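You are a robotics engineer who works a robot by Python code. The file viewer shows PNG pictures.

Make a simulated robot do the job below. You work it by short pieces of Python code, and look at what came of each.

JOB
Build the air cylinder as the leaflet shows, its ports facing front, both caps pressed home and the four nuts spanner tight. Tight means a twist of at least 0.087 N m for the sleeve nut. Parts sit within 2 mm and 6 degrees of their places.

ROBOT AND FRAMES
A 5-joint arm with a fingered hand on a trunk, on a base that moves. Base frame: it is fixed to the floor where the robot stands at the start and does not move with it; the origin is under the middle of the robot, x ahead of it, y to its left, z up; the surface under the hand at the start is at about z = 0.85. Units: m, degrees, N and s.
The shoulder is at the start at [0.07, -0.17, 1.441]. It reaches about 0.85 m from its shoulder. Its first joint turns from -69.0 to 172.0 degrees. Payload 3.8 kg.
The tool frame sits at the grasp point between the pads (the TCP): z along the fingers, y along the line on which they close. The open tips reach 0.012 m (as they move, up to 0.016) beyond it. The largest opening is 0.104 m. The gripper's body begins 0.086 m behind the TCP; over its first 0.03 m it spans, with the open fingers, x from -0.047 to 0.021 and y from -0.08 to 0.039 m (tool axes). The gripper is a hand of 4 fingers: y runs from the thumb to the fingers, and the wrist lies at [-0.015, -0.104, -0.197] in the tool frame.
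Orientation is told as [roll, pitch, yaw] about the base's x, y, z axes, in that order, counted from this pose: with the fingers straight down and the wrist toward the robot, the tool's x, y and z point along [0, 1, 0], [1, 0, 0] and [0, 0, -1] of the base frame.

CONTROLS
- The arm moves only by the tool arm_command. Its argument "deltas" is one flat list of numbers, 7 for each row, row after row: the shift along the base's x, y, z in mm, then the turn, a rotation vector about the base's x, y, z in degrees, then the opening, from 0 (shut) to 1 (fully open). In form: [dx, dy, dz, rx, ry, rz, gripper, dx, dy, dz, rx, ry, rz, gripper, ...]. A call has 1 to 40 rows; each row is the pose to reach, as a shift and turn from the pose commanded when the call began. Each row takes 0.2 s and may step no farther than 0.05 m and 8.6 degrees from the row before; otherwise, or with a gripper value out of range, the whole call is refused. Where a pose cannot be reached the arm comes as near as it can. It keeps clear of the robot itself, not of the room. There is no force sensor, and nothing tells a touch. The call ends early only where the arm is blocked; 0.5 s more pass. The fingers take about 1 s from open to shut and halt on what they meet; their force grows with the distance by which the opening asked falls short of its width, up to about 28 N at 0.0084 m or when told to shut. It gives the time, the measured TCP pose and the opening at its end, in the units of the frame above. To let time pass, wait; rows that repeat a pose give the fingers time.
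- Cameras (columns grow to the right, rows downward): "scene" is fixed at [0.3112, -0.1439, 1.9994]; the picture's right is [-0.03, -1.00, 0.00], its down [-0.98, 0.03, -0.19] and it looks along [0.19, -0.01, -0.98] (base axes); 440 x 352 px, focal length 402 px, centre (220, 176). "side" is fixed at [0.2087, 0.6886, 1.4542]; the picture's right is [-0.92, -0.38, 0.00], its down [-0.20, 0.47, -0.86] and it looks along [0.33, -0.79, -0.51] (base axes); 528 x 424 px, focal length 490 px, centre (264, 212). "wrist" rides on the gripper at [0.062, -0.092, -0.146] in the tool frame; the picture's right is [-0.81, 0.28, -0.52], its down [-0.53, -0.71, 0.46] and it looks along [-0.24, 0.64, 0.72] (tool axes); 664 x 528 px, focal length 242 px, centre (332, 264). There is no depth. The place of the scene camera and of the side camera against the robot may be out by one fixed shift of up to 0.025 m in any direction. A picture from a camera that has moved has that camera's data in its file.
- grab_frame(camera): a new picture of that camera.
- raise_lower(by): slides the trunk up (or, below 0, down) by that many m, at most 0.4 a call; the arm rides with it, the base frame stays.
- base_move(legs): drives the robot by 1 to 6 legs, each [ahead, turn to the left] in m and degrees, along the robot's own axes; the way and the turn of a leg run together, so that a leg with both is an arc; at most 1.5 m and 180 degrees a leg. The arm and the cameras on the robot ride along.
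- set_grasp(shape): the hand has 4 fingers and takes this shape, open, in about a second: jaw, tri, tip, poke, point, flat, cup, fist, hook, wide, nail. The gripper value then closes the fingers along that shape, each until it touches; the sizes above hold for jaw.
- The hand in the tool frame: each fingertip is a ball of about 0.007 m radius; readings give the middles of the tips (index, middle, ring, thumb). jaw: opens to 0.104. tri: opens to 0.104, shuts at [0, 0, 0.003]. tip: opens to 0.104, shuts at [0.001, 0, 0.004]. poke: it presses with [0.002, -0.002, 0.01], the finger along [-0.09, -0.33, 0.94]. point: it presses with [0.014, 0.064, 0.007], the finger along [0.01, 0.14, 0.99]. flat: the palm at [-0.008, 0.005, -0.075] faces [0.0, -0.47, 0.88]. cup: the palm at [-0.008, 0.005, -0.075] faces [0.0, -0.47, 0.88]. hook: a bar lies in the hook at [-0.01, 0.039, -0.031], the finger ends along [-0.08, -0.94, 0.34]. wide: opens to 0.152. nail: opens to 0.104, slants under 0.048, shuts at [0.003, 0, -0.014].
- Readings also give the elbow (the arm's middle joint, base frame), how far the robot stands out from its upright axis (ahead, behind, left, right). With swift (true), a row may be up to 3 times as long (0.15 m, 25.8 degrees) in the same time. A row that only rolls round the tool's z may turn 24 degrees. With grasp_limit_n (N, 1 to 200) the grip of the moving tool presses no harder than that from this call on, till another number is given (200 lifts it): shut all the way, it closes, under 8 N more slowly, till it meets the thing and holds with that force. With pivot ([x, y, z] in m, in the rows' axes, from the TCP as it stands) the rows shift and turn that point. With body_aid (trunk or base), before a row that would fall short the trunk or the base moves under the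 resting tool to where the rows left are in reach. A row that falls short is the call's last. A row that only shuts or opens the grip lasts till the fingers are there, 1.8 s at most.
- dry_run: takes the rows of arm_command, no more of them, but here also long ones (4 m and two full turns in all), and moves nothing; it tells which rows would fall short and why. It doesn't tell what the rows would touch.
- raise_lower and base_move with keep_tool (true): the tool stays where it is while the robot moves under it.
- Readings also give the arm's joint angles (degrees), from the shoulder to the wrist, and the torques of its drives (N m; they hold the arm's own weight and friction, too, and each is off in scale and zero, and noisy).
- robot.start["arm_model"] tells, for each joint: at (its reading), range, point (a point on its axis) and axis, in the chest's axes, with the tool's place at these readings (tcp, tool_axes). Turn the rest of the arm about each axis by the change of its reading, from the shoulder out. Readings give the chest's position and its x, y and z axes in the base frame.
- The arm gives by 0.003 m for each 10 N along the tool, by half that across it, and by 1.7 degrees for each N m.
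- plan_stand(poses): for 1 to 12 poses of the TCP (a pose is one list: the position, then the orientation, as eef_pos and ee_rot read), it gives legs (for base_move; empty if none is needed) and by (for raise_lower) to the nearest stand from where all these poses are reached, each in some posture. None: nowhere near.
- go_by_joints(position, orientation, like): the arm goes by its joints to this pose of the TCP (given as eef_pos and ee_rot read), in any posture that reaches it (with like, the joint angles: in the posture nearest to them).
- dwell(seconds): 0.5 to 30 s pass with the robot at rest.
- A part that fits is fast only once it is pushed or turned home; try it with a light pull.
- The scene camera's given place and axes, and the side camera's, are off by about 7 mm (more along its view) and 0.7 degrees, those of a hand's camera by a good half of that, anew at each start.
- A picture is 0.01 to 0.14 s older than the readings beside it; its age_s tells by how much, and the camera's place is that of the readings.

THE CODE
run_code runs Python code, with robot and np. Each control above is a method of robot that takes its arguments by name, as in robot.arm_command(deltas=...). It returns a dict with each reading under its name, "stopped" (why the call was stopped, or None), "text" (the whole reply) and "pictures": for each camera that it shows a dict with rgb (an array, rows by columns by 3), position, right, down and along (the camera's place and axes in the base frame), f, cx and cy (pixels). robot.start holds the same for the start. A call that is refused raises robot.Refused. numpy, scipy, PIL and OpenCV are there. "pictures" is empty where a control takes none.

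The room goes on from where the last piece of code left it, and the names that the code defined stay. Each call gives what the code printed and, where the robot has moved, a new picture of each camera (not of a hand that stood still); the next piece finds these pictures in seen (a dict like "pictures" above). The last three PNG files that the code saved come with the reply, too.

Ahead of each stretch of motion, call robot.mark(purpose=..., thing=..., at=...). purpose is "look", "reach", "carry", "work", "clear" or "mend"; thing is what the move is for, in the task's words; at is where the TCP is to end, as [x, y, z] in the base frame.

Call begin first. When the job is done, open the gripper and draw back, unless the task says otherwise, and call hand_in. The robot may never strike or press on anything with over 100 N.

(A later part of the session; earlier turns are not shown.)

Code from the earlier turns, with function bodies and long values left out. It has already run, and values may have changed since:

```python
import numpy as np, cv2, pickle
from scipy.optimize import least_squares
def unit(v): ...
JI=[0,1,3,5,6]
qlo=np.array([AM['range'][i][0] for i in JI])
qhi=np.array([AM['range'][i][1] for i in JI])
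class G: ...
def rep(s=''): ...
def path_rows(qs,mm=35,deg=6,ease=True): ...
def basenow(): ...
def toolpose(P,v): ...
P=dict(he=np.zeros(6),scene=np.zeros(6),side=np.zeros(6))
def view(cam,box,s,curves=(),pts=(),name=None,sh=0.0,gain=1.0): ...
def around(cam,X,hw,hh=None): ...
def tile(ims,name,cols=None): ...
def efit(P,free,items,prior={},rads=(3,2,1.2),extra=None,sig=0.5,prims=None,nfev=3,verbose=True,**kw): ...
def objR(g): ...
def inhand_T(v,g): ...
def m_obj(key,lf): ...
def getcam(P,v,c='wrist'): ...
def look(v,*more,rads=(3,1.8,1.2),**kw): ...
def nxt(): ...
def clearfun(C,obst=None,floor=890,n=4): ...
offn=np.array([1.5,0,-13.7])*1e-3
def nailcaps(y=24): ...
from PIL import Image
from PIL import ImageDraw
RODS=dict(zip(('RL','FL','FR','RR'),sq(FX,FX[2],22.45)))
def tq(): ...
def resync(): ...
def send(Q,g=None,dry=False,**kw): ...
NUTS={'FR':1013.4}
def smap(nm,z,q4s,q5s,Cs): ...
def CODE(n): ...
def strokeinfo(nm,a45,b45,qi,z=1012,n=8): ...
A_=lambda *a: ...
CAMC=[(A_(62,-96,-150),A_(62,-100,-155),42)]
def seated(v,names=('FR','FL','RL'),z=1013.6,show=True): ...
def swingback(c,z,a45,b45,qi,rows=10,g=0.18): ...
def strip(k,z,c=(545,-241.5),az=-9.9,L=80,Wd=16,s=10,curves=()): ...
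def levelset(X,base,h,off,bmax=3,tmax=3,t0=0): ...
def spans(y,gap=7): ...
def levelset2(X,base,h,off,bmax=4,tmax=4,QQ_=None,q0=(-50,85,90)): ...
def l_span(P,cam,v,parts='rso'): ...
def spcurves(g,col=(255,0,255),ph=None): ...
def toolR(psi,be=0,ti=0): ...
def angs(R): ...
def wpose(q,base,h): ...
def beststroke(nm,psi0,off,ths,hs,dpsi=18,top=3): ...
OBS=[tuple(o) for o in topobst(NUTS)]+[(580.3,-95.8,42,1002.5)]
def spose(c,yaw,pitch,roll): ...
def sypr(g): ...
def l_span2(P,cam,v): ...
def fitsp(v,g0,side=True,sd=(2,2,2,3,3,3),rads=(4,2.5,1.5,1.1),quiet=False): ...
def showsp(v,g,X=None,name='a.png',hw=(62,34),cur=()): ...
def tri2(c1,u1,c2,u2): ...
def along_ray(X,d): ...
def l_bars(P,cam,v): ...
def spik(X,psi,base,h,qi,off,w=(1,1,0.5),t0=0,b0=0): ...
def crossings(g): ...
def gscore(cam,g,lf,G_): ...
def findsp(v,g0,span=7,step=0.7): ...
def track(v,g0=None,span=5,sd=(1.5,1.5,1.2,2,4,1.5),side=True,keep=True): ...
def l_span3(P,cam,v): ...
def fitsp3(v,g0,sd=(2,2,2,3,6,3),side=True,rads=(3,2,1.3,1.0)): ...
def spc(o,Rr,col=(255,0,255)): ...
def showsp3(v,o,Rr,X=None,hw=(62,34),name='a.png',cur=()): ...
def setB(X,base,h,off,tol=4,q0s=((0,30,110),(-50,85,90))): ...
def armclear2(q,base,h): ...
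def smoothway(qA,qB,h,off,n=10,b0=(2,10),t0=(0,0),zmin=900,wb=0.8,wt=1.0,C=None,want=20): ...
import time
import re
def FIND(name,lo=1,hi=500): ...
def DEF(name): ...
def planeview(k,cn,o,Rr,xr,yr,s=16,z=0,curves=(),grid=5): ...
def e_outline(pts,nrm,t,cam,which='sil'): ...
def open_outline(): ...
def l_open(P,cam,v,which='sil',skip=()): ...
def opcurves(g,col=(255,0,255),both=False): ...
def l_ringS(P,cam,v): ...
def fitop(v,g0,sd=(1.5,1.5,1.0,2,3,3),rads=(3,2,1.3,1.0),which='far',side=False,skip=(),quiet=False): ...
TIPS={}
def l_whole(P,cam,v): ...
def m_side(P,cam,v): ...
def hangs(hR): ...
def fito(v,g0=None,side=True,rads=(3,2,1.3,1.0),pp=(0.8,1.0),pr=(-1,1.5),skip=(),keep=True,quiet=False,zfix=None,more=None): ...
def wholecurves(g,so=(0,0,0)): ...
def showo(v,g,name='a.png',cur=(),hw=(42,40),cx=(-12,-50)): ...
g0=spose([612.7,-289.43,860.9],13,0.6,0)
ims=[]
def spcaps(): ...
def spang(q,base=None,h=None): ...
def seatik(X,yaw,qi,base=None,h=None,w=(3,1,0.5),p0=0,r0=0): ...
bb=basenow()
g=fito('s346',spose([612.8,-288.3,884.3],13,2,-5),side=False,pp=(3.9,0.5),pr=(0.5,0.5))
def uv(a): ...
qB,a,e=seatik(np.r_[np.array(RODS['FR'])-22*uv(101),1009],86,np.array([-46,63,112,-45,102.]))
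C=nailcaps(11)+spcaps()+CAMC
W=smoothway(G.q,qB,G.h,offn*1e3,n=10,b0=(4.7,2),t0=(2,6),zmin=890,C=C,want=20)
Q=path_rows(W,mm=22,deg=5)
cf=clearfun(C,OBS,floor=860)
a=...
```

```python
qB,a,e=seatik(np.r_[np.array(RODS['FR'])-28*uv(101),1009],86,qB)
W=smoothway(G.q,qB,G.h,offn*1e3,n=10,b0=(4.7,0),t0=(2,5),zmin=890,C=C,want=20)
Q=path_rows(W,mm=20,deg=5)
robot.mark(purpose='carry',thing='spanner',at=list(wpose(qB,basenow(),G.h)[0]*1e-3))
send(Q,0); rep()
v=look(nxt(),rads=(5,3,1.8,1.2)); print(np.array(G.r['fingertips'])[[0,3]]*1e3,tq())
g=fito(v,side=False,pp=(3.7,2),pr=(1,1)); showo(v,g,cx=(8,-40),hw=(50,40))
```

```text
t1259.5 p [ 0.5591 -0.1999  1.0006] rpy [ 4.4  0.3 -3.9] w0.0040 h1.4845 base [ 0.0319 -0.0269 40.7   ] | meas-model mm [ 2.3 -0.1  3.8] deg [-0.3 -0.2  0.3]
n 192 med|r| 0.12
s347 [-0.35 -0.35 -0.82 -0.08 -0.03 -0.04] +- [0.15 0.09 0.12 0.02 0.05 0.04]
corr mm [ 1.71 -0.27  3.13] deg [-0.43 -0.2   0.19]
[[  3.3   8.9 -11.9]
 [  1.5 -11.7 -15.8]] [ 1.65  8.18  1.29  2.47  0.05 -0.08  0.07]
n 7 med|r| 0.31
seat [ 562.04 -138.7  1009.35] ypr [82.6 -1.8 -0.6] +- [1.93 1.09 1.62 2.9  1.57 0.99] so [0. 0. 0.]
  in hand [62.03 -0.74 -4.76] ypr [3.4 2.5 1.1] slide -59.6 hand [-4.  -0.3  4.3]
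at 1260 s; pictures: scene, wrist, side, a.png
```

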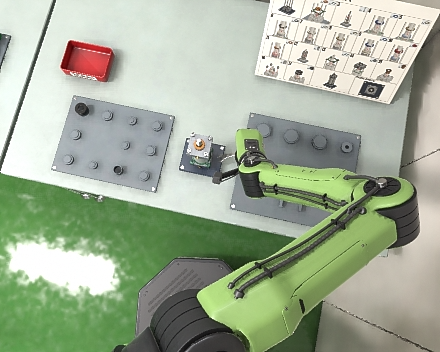

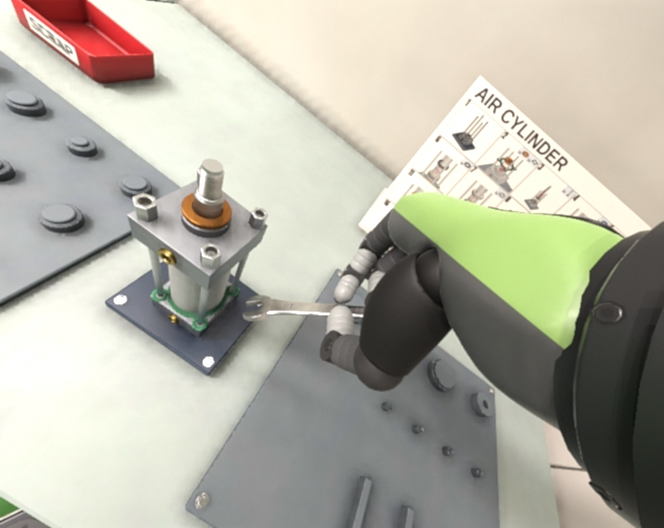

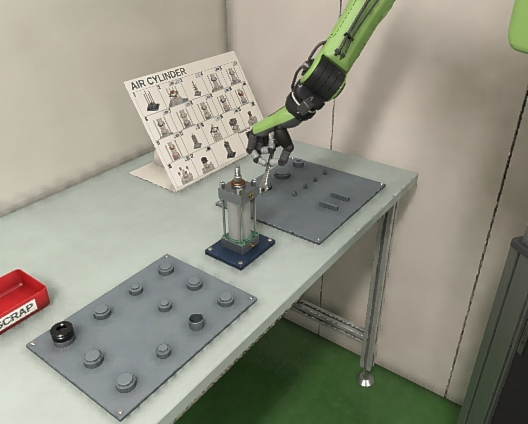

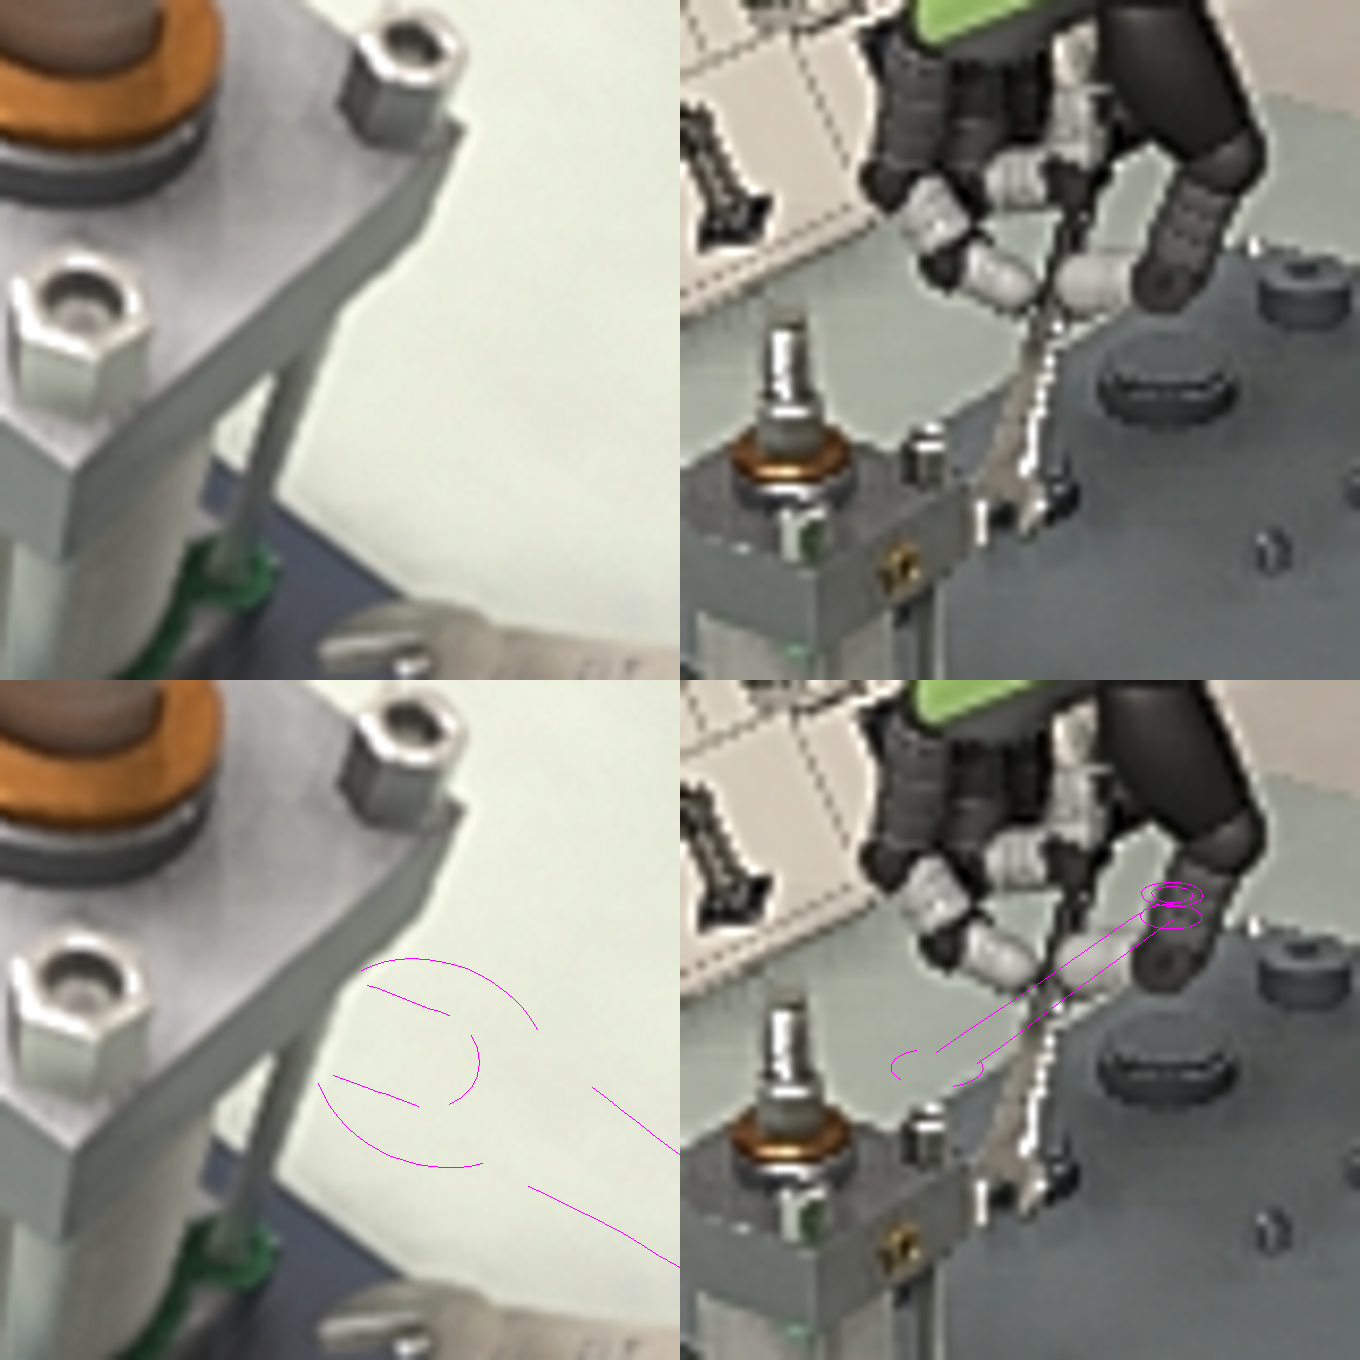

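```python
v='s347'; cam=getcam(P,v); cs=getcam(P,v,'side'); ct=getcam(P,v,'scene'); p,R=toolpose(P,v)
X=p+R@np.array([0.025,0,-0.005])
tile([view(cam,around(cam,X,65),7,sh=0.6),view(cs,around(cs,X,32.5),14,sh=0.6)],'a.png',cols=2)
print(around(cam,X,65),around(cs,X,32.5))
DEF('tri2'); DEF('gscore'); DEF('view')
```

```text
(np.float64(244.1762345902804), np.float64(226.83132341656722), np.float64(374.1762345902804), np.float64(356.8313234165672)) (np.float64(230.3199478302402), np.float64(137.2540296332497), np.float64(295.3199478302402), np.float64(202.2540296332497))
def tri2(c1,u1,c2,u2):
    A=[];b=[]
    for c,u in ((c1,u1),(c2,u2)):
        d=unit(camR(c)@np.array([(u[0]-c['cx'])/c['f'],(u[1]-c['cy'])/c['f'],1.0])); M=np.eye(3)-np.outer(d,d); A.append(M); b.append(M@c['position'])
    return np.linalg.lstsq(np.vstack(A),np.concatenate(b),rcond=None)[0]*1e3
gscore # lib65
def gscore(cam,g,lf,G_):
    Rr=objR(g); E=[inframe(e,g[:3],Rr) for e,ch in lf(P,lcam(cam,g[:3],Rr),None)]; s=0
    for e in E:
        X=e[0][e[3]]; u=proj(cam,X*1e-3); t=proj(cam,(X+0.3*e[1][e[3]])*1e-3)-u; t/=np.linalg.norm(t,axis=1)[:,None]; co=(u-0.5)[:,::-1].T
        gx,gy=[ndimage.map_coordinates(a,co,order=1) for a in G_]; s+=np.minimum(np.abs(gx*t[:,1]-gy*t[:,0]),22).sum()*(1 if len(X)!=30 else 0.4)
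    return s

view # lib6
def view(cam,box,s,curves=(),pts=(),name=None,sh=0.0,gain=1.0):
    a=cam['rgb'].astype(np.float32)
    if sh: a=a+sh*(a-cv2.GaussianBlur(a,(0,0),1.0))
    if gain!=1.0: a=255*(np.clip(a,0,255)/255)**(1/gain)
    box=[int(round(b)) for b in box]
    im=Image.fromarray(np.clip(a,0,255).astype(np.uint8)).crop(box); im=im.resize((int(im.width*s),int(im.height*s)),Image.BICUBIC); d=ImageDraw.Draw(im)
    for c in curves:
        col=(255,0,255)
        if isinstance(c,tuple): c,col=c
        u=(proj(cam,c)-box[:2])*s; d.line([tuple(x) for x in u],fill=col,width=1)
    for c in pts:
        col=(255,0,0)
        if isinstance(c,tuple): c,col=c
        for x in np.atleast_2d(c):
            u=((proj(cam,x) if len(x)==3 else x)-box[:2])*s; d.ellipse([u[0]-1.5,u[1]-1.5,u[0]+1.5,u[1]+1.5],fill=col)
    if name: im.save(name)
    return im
at 1260 s; pictures: a.png
```

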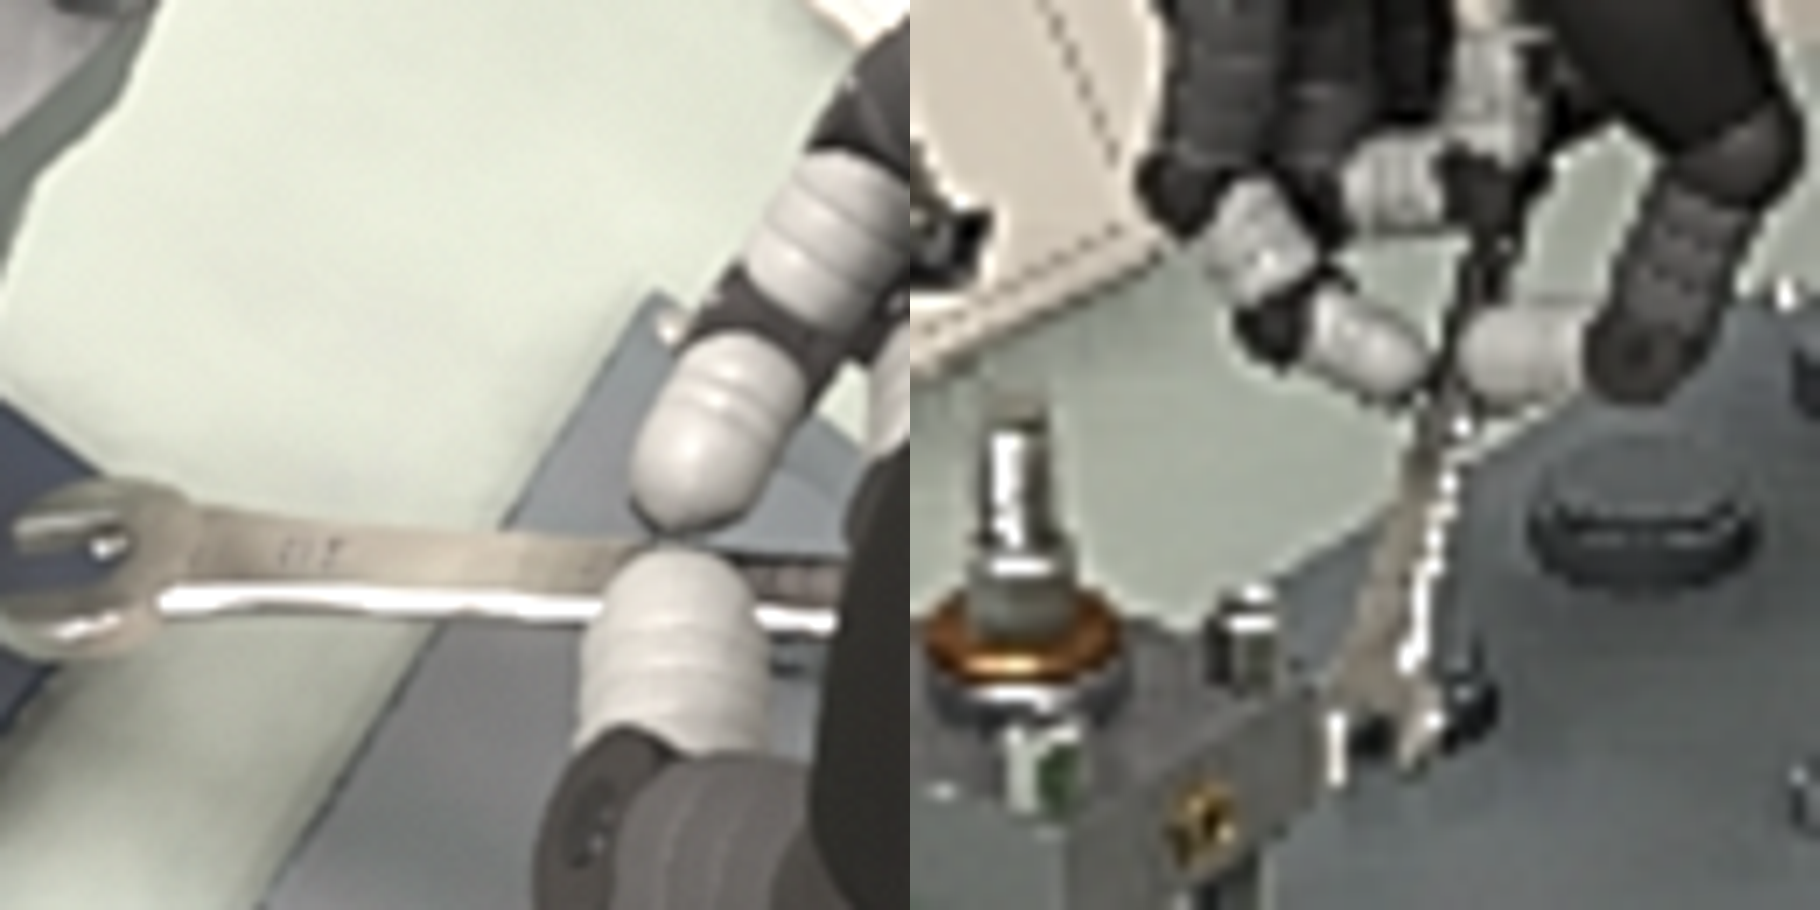

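```python
uw=np.array([244+62/7,227+568/7]); us=np.array([230+(1372-910)/14,137+738/14])
S=tri2(cam,uw,cs,us); hs=R.T@(S-p*1e3); print(S,hs)
pin=0.5*(TIPS[v][0]+TIPS[v][3])+[0,0.3,6.5]; d=hs-pin; print(pin,np.linalg.norm(d),np.degrees([np.arctan2(d[1],d[0]),np.arcsin(d[2]/np.linalg.norm(d))]))
dw=R@unit(d); yw=np.degrees(np.arctan2(dw[1],dw[0])); pt=-np.degrees(np.arcsin(dw[2]))
best=[]
for ro in (-30,-15,0,15,30):
    g=fitop(v,spose(S,yw,pt,ro),sd=(2,2,2,3,8,8),quiet=True); ho,hR=inhand_T(v,g)
    print(ro,g[:3].round(1),sypr(g).round(1),(ho*1e3).round(1),hangs(hR).round(1),(hR.T@(pin-ho*1e3)).round(1))
    best.append(g)
P['so']=np.zeros(3); showo(v,best[3],hw=(50,30),cx=(-25,-50))
```

```text
[ 548.3397 -147.9273  975.3847] [ 49.3695 -13.6144  28.4183]
[ 2.4  -1.1  -7.35] 60.34998341668988 [-14.9191  36.3475]
-30 [ 549.5 -147.3  974.6] [104.5  19.5 -44. ] [ 50.  -12.5  29.2] [-18.9  23.7  38.5] [-59.3  -6.1  13.3]
-15 [ 549.4 -148.6  975. ] [ 98.2  34.9 -22.9] [ 48.7 -12.5  28.7] [-12.7  39.1  16.9] [-59.8  -0.1  -2.3]
0 [ 547.4 -149.6  974.5] [89.5 44.5 -7.5] [ 47.5 -14.4  29.2] [-3.5 48.8  4.9] [-57.7  -9.1 -11.7]
15 [ 548.8 -149.4  975.1] [97.8 31.3 18. ] [ 47.9 -13.   28.6] [-12.2  35.6 -15.2] [-59.1  -1.4   2.4]
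30 [ 548.7 -149.4  975.5] [96.8 32.7 17.3] [ 47.9 -13.2  28.2] [-11.2  37.  -14.3] [-59.   -2.8   1.1]
at 1260 s; pictures: a.png
```

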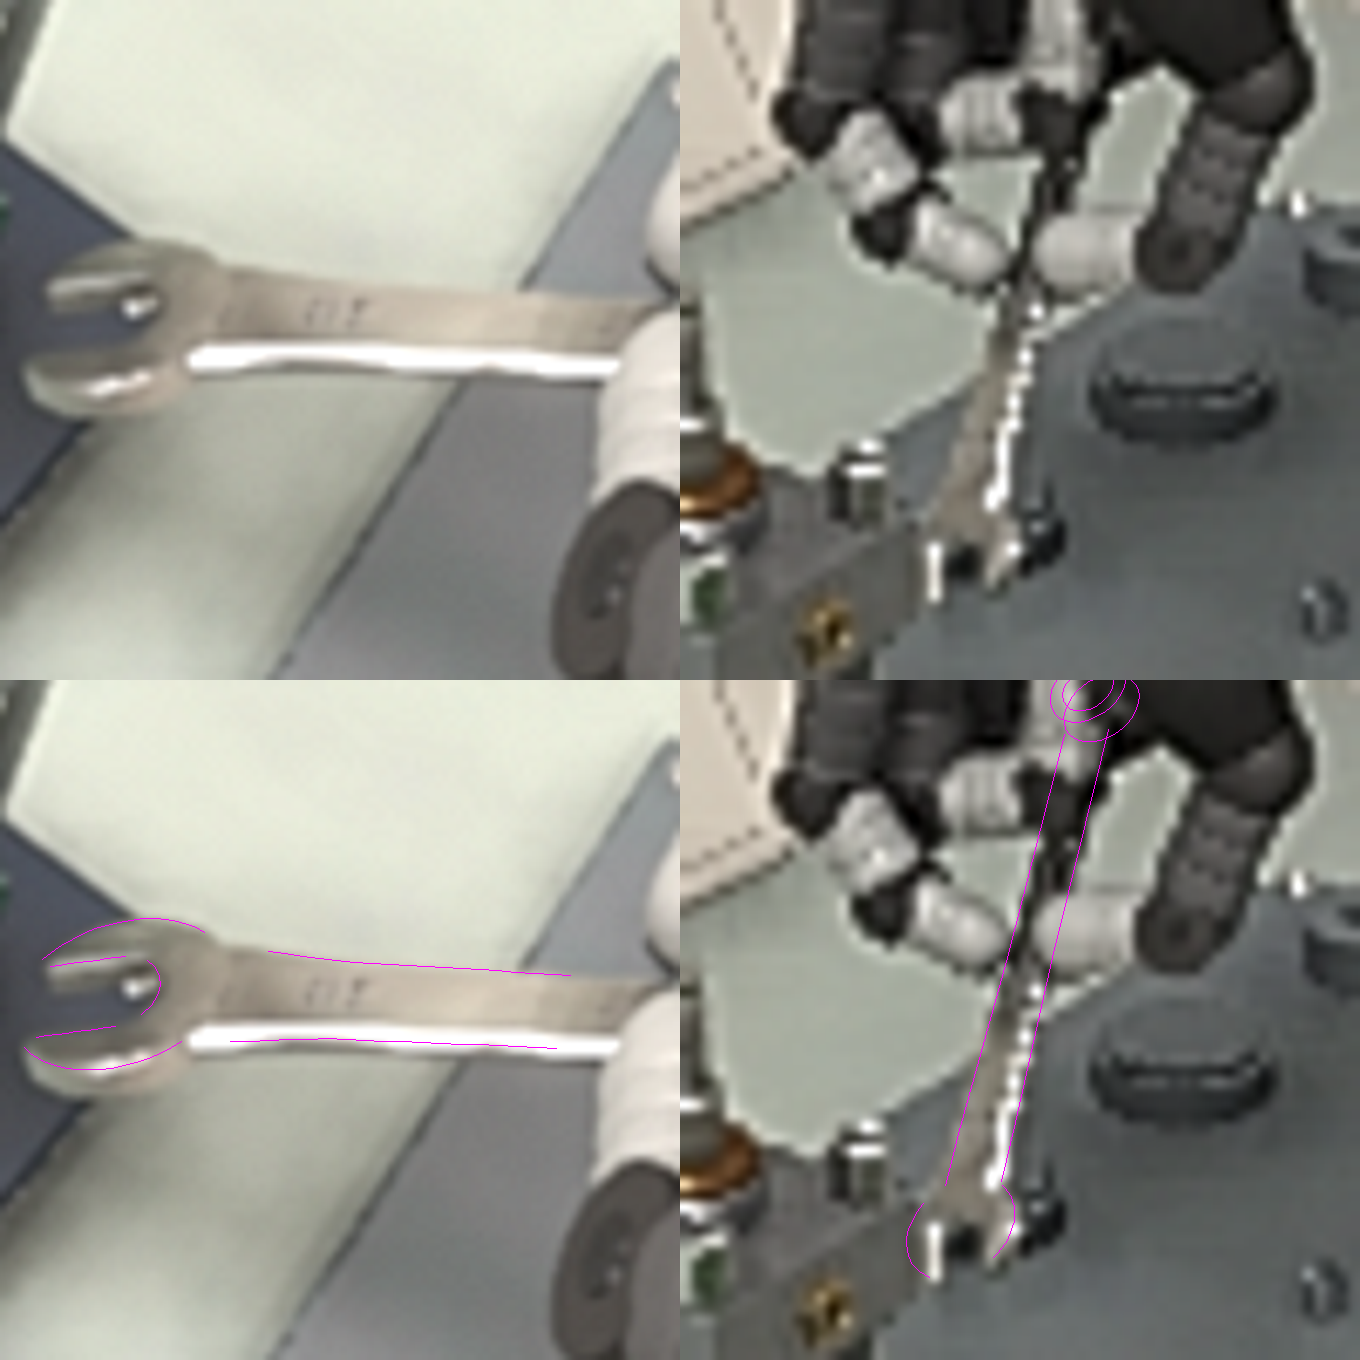

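```python
print(type(G.log),len(G.log),G.log[-1].keys() if isinstance(G.log[-1],dict) else G.log[-1])
last=None
for r in G.log:
    if isinstance(r,dict) and r.get('time',0)>1180 and r.get('shape')=='nail':
        T=np.array(r['fingertips'])*1e3; print(r['time'],r['width'],T[0].round(1),T[3].round(1),r['eef_pos'],r['ee_rot'])
ks=['s%d'%i for i in range(322,343)]
ims=[]
for k in ks:
    try:
        c=getcam(P,k); p_,R_=toolpose(P,k); im=view(c,around(c,p_+R_@np.array([0.025,0,-0.005]),75),2.6,sh=0.6); ImageDraw.Draw(im).text((3,3),k,fill=(255,0,0)); ims.append(im)
    except Exception as e: print(k,e)
tile(ims[:20],'a.png',cols=5)
```

```text
<class 'list'> 523 dict_keys(['t', 'p', 'R', 'cp', 'cR', 'base', 'qr', 'q', 'w', 'tips', 'tq', 'tag', 'shape', 'hc'])
at 1260 s; pictures: a.png
```

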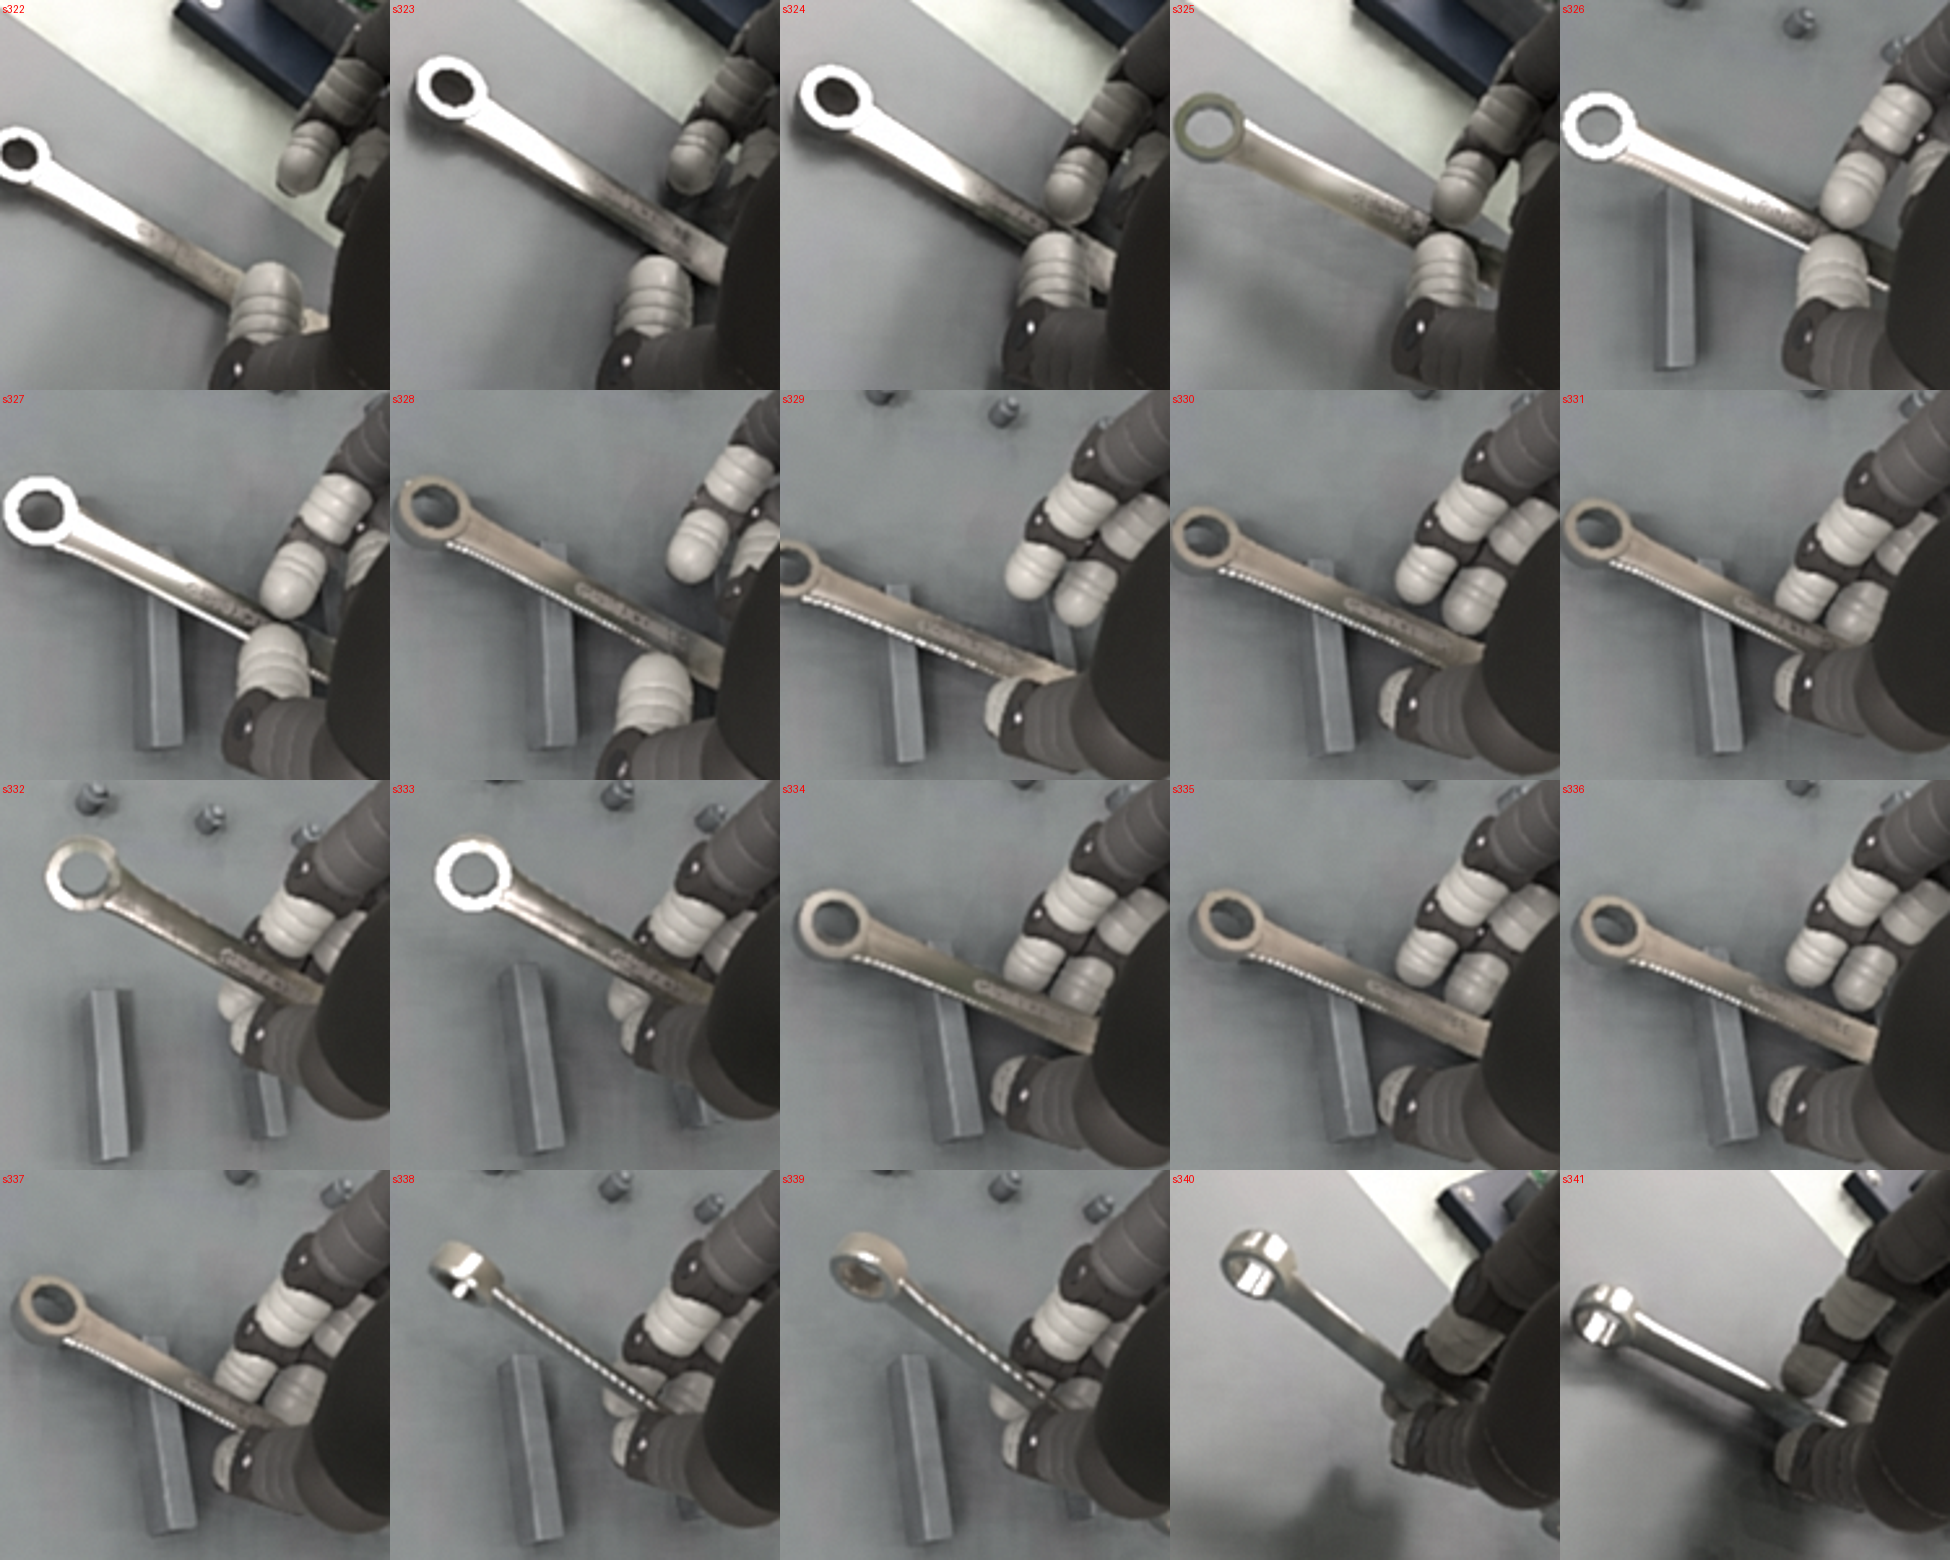

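```python
for r in G.log:
    if r['t']>1150 and r['shape']=='nail':
        T=np.array(r['tips'])*1e3; print('%.1f'%r['t'],round(r['w']*1e3,1),T[0].round(1),T[3].round(1),T[1].round(0),T[2].round(0),(np.array(r['p'])*1e3).round(1),angs(r['R']).round(1))
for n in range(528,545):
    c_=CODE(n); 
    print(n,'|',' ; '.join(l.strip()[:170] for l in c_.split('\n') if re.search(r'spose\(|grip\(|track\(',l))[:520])
```

```text
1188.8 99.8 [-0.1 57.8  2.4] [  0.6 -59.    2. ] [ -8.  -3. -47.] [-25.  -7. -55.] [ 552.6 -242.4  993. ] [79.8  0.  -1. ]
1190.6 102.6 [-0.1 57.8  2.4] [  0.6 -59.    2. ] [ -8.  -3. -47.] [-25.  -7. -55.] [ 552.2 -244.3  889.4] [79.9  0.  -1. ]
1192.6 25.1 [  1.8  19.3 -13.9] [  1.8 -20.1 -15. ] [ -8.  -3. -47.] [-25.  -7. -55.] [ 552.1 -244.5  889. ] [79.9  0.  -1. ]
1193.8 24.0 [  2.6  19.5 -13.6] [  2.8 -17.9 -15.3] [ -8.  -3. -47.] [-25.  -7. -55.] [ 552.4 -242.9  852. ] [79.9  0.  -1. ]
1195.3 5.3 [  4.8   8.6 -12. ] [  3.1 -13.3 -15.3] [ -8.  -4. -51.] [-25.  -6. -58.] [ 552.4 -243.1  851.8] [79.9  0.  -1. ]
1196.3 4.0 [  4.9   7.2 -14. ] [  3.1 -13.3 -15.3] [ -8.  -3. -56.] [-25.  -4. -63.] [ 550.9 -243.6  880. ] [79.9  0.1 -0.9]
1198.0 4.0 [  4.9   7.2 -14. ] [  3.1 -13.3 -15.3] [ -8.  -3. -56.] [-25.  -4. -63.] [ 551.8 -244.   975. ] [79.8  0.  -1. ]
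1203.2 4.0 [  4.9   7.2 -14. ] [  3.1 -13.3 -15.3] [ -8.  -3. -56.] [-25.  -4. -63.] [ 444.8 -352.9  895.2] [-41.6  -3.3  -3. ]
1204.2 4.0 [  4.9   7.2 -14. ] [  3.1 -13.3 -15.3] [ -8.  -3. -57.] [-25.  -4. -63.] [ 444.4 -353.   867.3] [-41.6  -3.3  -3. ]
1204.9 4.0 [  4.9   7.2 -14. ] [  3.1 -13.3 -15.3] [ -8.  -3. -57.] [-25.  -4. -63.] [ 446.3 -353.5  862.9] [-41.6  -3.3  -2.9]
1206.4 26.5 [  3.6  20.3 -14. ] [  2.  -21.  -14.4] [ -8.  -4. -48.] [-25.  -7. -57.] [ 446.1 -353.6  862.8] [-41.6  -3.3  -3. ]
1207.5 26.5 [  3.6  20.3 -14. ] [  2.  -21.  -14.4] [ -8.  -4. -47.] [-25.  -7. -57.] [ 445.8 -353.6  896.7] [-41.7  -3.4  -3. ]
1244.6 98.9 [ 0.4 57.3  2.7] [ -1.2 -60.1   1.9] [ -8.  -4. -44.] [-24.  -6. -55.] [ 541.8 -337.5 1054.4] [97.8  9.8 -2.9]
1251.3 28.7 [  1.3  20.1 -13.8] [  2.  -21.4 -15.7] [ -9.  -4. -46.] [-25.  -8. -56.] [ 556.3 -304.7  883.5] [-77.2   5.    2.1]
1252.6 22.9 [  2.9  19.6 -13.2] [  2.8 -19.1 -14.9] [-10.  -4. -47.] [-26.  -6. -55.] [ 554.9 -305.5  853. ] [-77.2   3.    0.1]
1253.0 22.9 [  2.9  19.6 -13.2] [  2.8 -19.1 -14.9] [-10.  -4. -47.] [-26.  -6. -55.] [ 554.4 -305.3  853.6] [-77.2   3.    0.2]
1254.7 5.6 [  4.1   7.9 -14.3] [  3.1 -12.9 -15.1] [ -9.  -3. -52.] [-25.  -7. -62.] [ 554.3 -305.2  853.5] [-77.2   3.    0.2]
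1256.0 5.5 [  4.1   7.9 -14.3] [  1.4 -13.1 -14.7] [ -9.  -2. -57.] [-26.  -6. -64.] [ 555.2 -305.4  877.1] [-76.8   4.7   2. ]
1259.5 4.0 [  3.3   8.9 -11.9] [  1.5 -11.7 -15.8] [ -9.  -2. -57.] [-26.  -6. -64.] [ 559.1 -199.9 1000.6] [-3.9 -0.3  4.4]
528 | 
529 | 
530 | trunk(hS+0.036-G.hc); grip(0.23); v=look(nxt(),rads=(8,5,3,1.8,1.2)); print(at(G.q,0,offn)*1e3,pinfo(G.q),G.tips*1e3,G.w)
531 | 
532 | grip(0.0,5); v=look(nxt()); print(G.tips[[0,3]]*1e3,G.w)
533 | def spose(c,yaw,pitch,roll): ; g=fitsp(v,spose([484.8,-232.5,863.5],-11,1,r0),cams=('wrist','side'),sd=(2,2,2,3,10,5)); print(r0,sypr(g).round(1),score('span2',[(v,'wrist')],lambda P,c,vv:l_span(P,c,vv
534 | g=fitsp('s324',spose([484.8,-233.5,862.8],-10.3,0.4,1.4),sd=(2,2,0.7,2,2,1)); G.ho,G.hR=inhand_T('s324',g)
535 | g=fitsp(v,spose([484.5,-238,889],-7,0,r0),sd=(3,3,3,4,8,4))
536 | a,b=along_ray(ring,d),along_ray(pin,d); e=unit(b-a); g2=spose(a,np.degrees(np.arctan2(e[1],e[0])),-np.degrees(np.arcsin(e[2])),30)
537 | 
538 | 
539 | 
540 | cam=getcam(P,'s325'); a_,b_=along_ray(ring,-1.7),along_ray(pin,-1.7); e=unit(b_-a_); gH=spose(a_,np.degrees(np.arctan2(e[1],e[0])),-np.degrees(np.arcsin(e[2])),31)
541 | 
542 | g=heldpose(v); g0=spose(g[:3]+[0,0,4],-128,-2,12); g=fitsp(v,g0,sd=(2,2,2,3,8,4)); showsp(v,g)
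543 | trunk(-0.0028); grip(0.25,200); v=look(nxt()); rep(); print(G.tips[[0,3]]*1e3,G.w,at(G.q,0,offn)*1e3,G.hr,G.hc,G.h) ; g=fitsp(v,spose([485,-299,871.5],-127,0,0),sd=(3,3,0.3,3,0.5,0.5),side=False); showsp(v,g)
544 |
at 1260 s; pictures: none, as the robot has not moved
```

```python
v='s347'
g=fitop(v,spose(S,98,32,17),sd=(1,1,1,2,5,5),which='sil',rads=(2,1.3,1.0)); 
P['so']=np.zeros(3)
it=[(v,'wrist',m_obj('op',lambda P,cc,vv:l_open(P,cc,vv,'sil'))),(v,'side',m_obj('op',lambda P,cc,vv:l_open(P,cc,vv,'sil',[('cheek',1),('cheek',-1),('throat',0)])))]
s=efit(P,['op'],it,prior={'op':(P['op'].copy(),[2,2,2,4,6,6])},rads=(1.6,1.2,1.0)); g=P['op'].copy(); G.ho,G.hR=inhand_T(v,g)
print(g[:3].round(1),sypr(g).round(1),s['op'].round(2),(G.ho*1e3).round(1),hangs(G.hR).round(1),(G.hR.T@(pin-G.ho*1e3)).round(1))
tile([view(cam,around(cam,X+[0,0.015,-0.012],55),8,sh=0.6,curves=opcurves(g,both=True)),view(cs,around(cs,X,31),14,sh=0.6,curves=opcurves(g))],'a.png',cols=2)
def reach(nm,yaw,ths,hs,sds,stroke=15):
    out=[]
    for th in ths:
        b=np.array([bb[0],bb[1],th])
        for h in hs:
            for s0 in sds:
                q,a,e=seatik(np.r_[RODS[nm],1005],yaw,np.array(s0,float),b,h)
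                if e>0.3 or abs(a[2])>12: continue
                q2,a2,e2=seatik(np.r_[RODS[nm],1005],yaw-stroke,q,b,h)
                out.append((float(round(max(1.5*abs(a[2]),0.75*abs(a[1]),abs(a2[2]),abs(a2[1])/2,abs(a[0]-yaw)),1)),float(round(th,1)),h,q.round().astype(int).tolist(),a.round().tolist(),a2.round().tolist(),armclear2(q,b,h)))
    out.sort(); res=[]
    for o in out:
        if not any(o[1:3]==r[1:3] for r in res): res.append(o)
    return res
t0=time.time()
for nm,yaw in (('FR',86),('FR',26),('RL',148),('RR',102),('RR',42),('FL',27)):
    print(nm,yaw)
    for o in reach(nm,yaw,(30,35,40.6,46,52),(1.4845,1.44,1.40,1.35),([-55,80,100,-40,130],[-35,60,110,-70,150]))[:2]: print('   ',o)
print(time.time()-t0)
```

```text
n 83 med|r| 0.29
seat [ 548.65 -149.16  975.36] ypr [101.2  26.6  21.5] +- [0.38 0.14 0.86 1.01 1.19 0.77]
  in hand [ 48.16 -13.22  28.35] yaw -15.7 pitch 30.8 roll -19.2
n 141 med|r| 0.24
[ 548.7 -149.4  975.7] [100.5  27.3  21.1] [0.21 0.15 0.43 0.79 0.97 0.66] [ 48.  -13.2  28. ] [-15.   31.5 -18.7] [-58.7   2.2   5.1]
FR 86
Traceback (most recent call last):
  File "code582", line 10, in f
    c,a=spang(q,base,h); return np.r_[10*(c-X),w[0]*((a[0]-yaw+180)%360-180),w[1]*(a[2]-r0),w[2]*(a[1]-p0)]
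        ~~~~~^^^^^^^^^^
  File "code582", line 5, in spang
    p,R=wpose(q,basenow() if base is None else base,G.h if h is None else h); Rr=R@G.hR
        ~~~~~^^^^^^^^^^^^^^^^^^^^^^^^^^^^^^^^^^^^^^^^^^^^^^^^^^^^^^^^^^^^^^^
  File "code525", line 5, in wpose
    p,R=fk(q); cR=Rz(base[2]); return (cR@p+[base[0],base[1],h]+G.dp)*1e3,G.dR@cR@R
        ~~^^^
  File "code4", line 40, in fk
    J.append((R@pt[i]+t,R@ax[i]))
                ~~^^^
IndexError: invalid index to scalar variable.
at 1260 s; pictures: a.png
```

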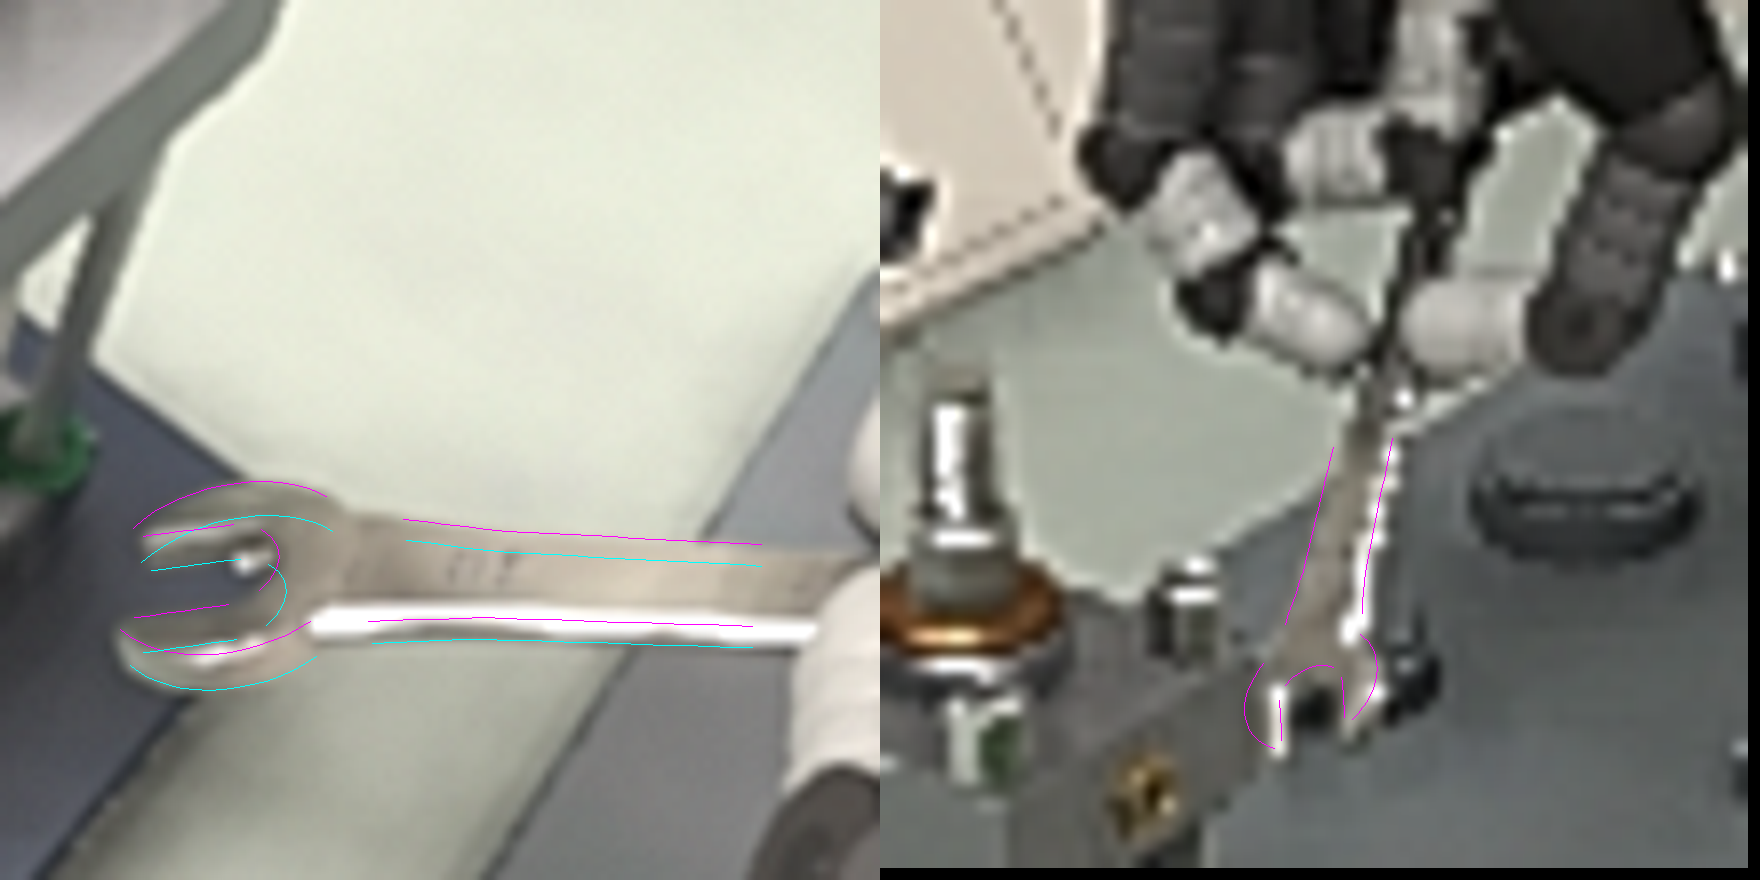

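```python
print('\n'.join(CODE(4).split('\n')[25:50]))
import types,dis
need={}
def gl(code,acc):
    for i in dis.get_instructions(code):
        if i.opname=='LOAD_GLOBAL': acc.add(i.argval)
    for c in code.co_consts:
        if isinstance(c,types.CodeType): gl(c,acc)
def deps(names):
    seen_=set(); data=set(); st=list(names)
    while st:
        n=st.pop()
        if n in seen_: continue
        seen_.add(n); f=globals().get(n)
        if isinstance(f,types.FunctionType):
            acc=set(); gl(f.__code__,acc); st+=list(acc)
        elif n in globals() and not isinstance(f,(types.ModuleType,type)) and not callable(f): data.add(n)
    return data
D=deps(['send','look','path_rows','grip','trunk','turnto','shape','rep','fito','seatik','smoothway','armclear2','force','seated','optpath2','fitcap','fitrodtop','peek','clearfun','nailcaps','spik','prepose'])
print({n:(type(globals()[n]).__name__,np.shape(globals()[n]) if isinstance(globals()[n],np.ndarray) else '') for n in sorted(D)})
```

```text
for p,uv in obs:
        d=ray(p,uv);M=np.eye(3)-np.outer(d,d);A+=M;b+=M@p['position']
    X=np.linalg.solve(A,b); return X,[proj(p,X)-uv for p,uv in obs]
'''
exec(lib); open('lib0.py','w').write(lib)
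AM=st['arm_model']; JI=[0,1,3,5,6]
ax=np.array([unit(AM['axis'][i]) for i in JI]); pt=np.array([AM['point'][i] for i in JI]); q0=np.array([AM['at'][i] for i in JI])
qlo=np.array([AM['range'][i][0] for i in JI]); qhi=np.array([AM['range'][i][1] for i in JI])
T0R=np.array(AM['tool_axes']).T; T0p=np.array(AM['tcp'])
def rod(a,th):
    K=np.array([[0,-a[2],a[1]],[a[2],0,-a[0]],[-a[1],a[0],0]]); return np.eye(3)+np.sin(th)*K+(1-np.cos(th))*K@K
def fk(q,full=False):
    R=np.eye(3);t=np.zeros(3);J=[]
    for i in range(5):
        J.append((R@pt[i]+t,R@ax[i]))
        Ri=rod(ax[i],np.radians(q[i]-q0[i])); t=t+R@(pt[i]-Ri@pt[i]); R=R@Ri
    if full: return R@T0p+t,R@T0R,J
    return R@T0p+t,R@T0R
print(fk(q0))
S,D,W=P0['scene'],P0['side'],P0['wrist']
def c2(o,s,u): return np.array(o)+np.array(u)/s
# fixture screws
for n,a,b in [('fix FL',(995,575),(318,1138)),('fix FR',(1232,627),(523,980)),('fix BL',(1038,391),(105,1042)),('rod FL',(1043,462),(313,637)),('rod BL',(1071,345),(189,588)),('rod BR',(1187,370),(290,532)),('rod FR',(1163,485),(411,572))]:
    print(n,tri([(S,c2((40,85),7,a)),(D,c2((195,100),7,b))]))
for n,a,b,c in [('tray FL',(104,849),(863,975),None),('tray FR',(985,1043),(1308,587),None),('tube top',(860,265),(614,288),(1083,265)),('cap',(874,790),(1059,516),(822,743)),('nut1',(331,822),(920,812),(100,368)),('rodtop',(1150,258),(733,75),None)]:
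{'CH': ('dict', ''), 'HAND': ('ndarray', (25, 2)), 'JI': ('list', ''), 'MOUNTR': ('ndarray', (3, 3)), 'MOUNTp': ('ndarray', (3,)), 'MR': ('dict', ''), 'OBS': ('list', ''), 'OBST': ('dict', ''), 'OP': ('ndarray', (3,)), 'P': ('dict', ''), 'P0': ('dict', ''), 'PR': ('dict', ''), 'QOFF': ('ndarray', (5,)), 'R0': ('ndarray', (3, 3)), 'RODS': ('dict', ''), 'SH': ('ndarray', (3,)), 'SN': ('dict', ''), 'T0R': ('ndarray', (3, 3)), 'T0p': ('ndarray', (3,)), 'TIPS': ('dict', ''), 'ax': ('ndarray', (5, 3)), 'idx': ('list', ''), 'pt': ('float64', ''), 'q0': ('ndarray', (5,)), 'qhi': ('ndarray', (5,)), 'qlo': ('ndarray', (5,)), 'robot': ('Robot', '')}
at 1260 s; pictures: none, as the robot has not moved
```

```python
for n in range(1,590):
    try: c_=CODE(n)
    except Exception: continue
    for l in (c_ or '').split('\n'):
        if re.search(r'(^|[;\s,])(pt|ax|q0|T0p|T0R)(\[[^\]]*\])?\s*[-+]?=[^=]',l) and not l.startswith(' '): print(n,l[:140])
pt=np.array([robot.start['arm_model']['point'][i] for i in JI]); rep()
KEEP={n:globals()[n] for n in D if n not in('robot',)}
def guard():
    for n,v_ in KEEP.items():
        if globals()[n] is not v_: print('RESTORED',n); globals()[n]=v_
```

```text
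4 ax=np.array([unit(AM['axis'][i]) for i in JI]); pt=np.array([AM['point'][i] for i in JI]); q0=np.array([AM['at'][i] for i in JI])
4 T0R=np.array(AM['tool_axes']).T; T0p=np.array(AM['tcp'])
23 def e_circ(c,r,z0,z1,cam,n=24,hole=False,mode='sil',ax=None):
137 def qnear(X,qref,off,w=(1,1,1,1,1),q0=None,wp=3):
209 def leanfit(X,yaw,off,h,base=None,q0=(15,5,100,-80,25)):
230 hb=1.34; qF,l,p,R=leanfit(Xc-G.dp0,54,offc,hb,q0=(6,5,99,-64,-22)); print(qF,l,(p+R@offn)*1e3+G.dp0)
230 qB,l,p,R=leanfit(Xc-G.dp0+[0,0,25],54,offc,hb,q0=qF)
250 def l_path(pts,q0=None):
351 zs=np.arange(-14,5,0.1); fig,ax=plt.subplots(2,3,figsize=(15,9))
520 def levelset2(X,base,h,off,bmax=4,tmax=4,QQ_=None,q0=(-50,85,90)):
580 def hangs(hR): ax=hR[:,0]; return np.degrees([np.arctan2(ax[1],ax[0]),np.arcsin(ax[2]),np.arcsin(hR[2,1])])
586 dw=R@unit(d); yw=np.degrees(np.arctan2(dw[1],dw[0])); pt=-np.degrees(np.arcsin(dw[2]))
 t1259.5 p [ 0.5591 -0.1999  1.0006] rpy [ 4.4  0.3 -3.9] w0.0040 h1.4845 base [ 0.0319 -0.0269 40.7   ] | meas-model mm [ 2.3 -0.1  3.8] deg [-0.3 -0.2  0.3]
at 1260 s; pictures: none, as the robot has not moved
```

```python
guard()
gS=spose([548.7,-149.4,975.5],98.5,31,19.5); G.ho,G.hR=inhand_T('s347',gS); print(hangs(G.hR))
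tt0=time.time()
for nm,yaw in (('FR',86),('FR',26),('RL',148),('RR',102),('RR',42),('FL',27)):
    print(nm,yaw)
    for o in reach(nm,yaw,(30,35,40.6,46,52),(1.4845,1.44,1.40,1.35),([-55,80,100,-40,130],[-35,60,110,-70,150]))[:2]: print('   ',o)
print(time.time()-tt0)
```

```text
[-12.9215  35.2388 -16.4759]
FR 86
    (15.9, 30.0, 1.44, [-38, 62, 121, -47, 105], [86.0, 15.0, 11.0], [71.0, 14.0, 14.0], (129, 'wrist', 'cap'))
    (16.3, 30.0, 1.4, [-40, 73, 130, -59, 112], [86.0, 22.0, 8.0], [71.0, 16.0, 11.0], (130, 'wrist', 'cap'))
FR 26
code582:6: RuntimeWarning: invalid value encountered in arcsin
  return p+R@G.ho*1e3,np.degrees([np.arctan2(Rr[1,0],Rr[0,0]),-np.arcsin(Rr[2,0]),np.arctan2(Rr[2,1],Rr[2,2])])
    (17.0, 52.0, 1.4, [-44, 53, 138, -113, 167], [27.0, 9.0, 11.0], [23.0, 6.0, 14.0], (127, 'wrist', 'cap'))
    (17.4, 52.0, 1.4845, [-32, 41, 123, -112, 145], [26.0, 23.0, 11.0], [12.0, 13.0, 17.0], (125, 'wrist', 'cap'))
RL 148
    (18.3, 40.6, 1.4, [-41, 86, 87, 23, 86], [147.0, 24.0, 1.0], [133.0, 8.0, -0.0], (104, 'wrist', 'rod'))
    (20.0, 35.0, 1.35, [-39, 96, 95, 18, 92], [147.0, 27.0, 2.0], [133.0, 11.0, -0.0], (102, 'wrist', 'rod'))
RR 102
    (7.8, 30.0, 1.44, [-31, 58, 93, 2, 98], [102.0, 1.0, -1.0], [87.0, 8.0, 8.0], (120, 'wrist', 'cap'))
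    (8.8, 30.0, 1.4845, [-26, 48, 88, 3, 82], [101.0, 7.0, -6.0], [87.0, -0.0, 6.0], (119, 'wrist', 'cap'))
RR 42
    (8.4, 46.0, 1.35, [-53, 79, 139, -105, 170], [42.0, 9.0, 1.0], [28.0, 3.0, 8.0], (97, 'wrist', 'cap'))
    (10.1, 46.0, 1.4, [-45, 66, 132, -98, 154], [42.0, 13.0, 6.0], [27.0, 13.0, 9.0], (100, 'wrist', 'cap'))
FL 27
31.425869464874268
at 1260 s; pictures: none, as the robot has not moved
```

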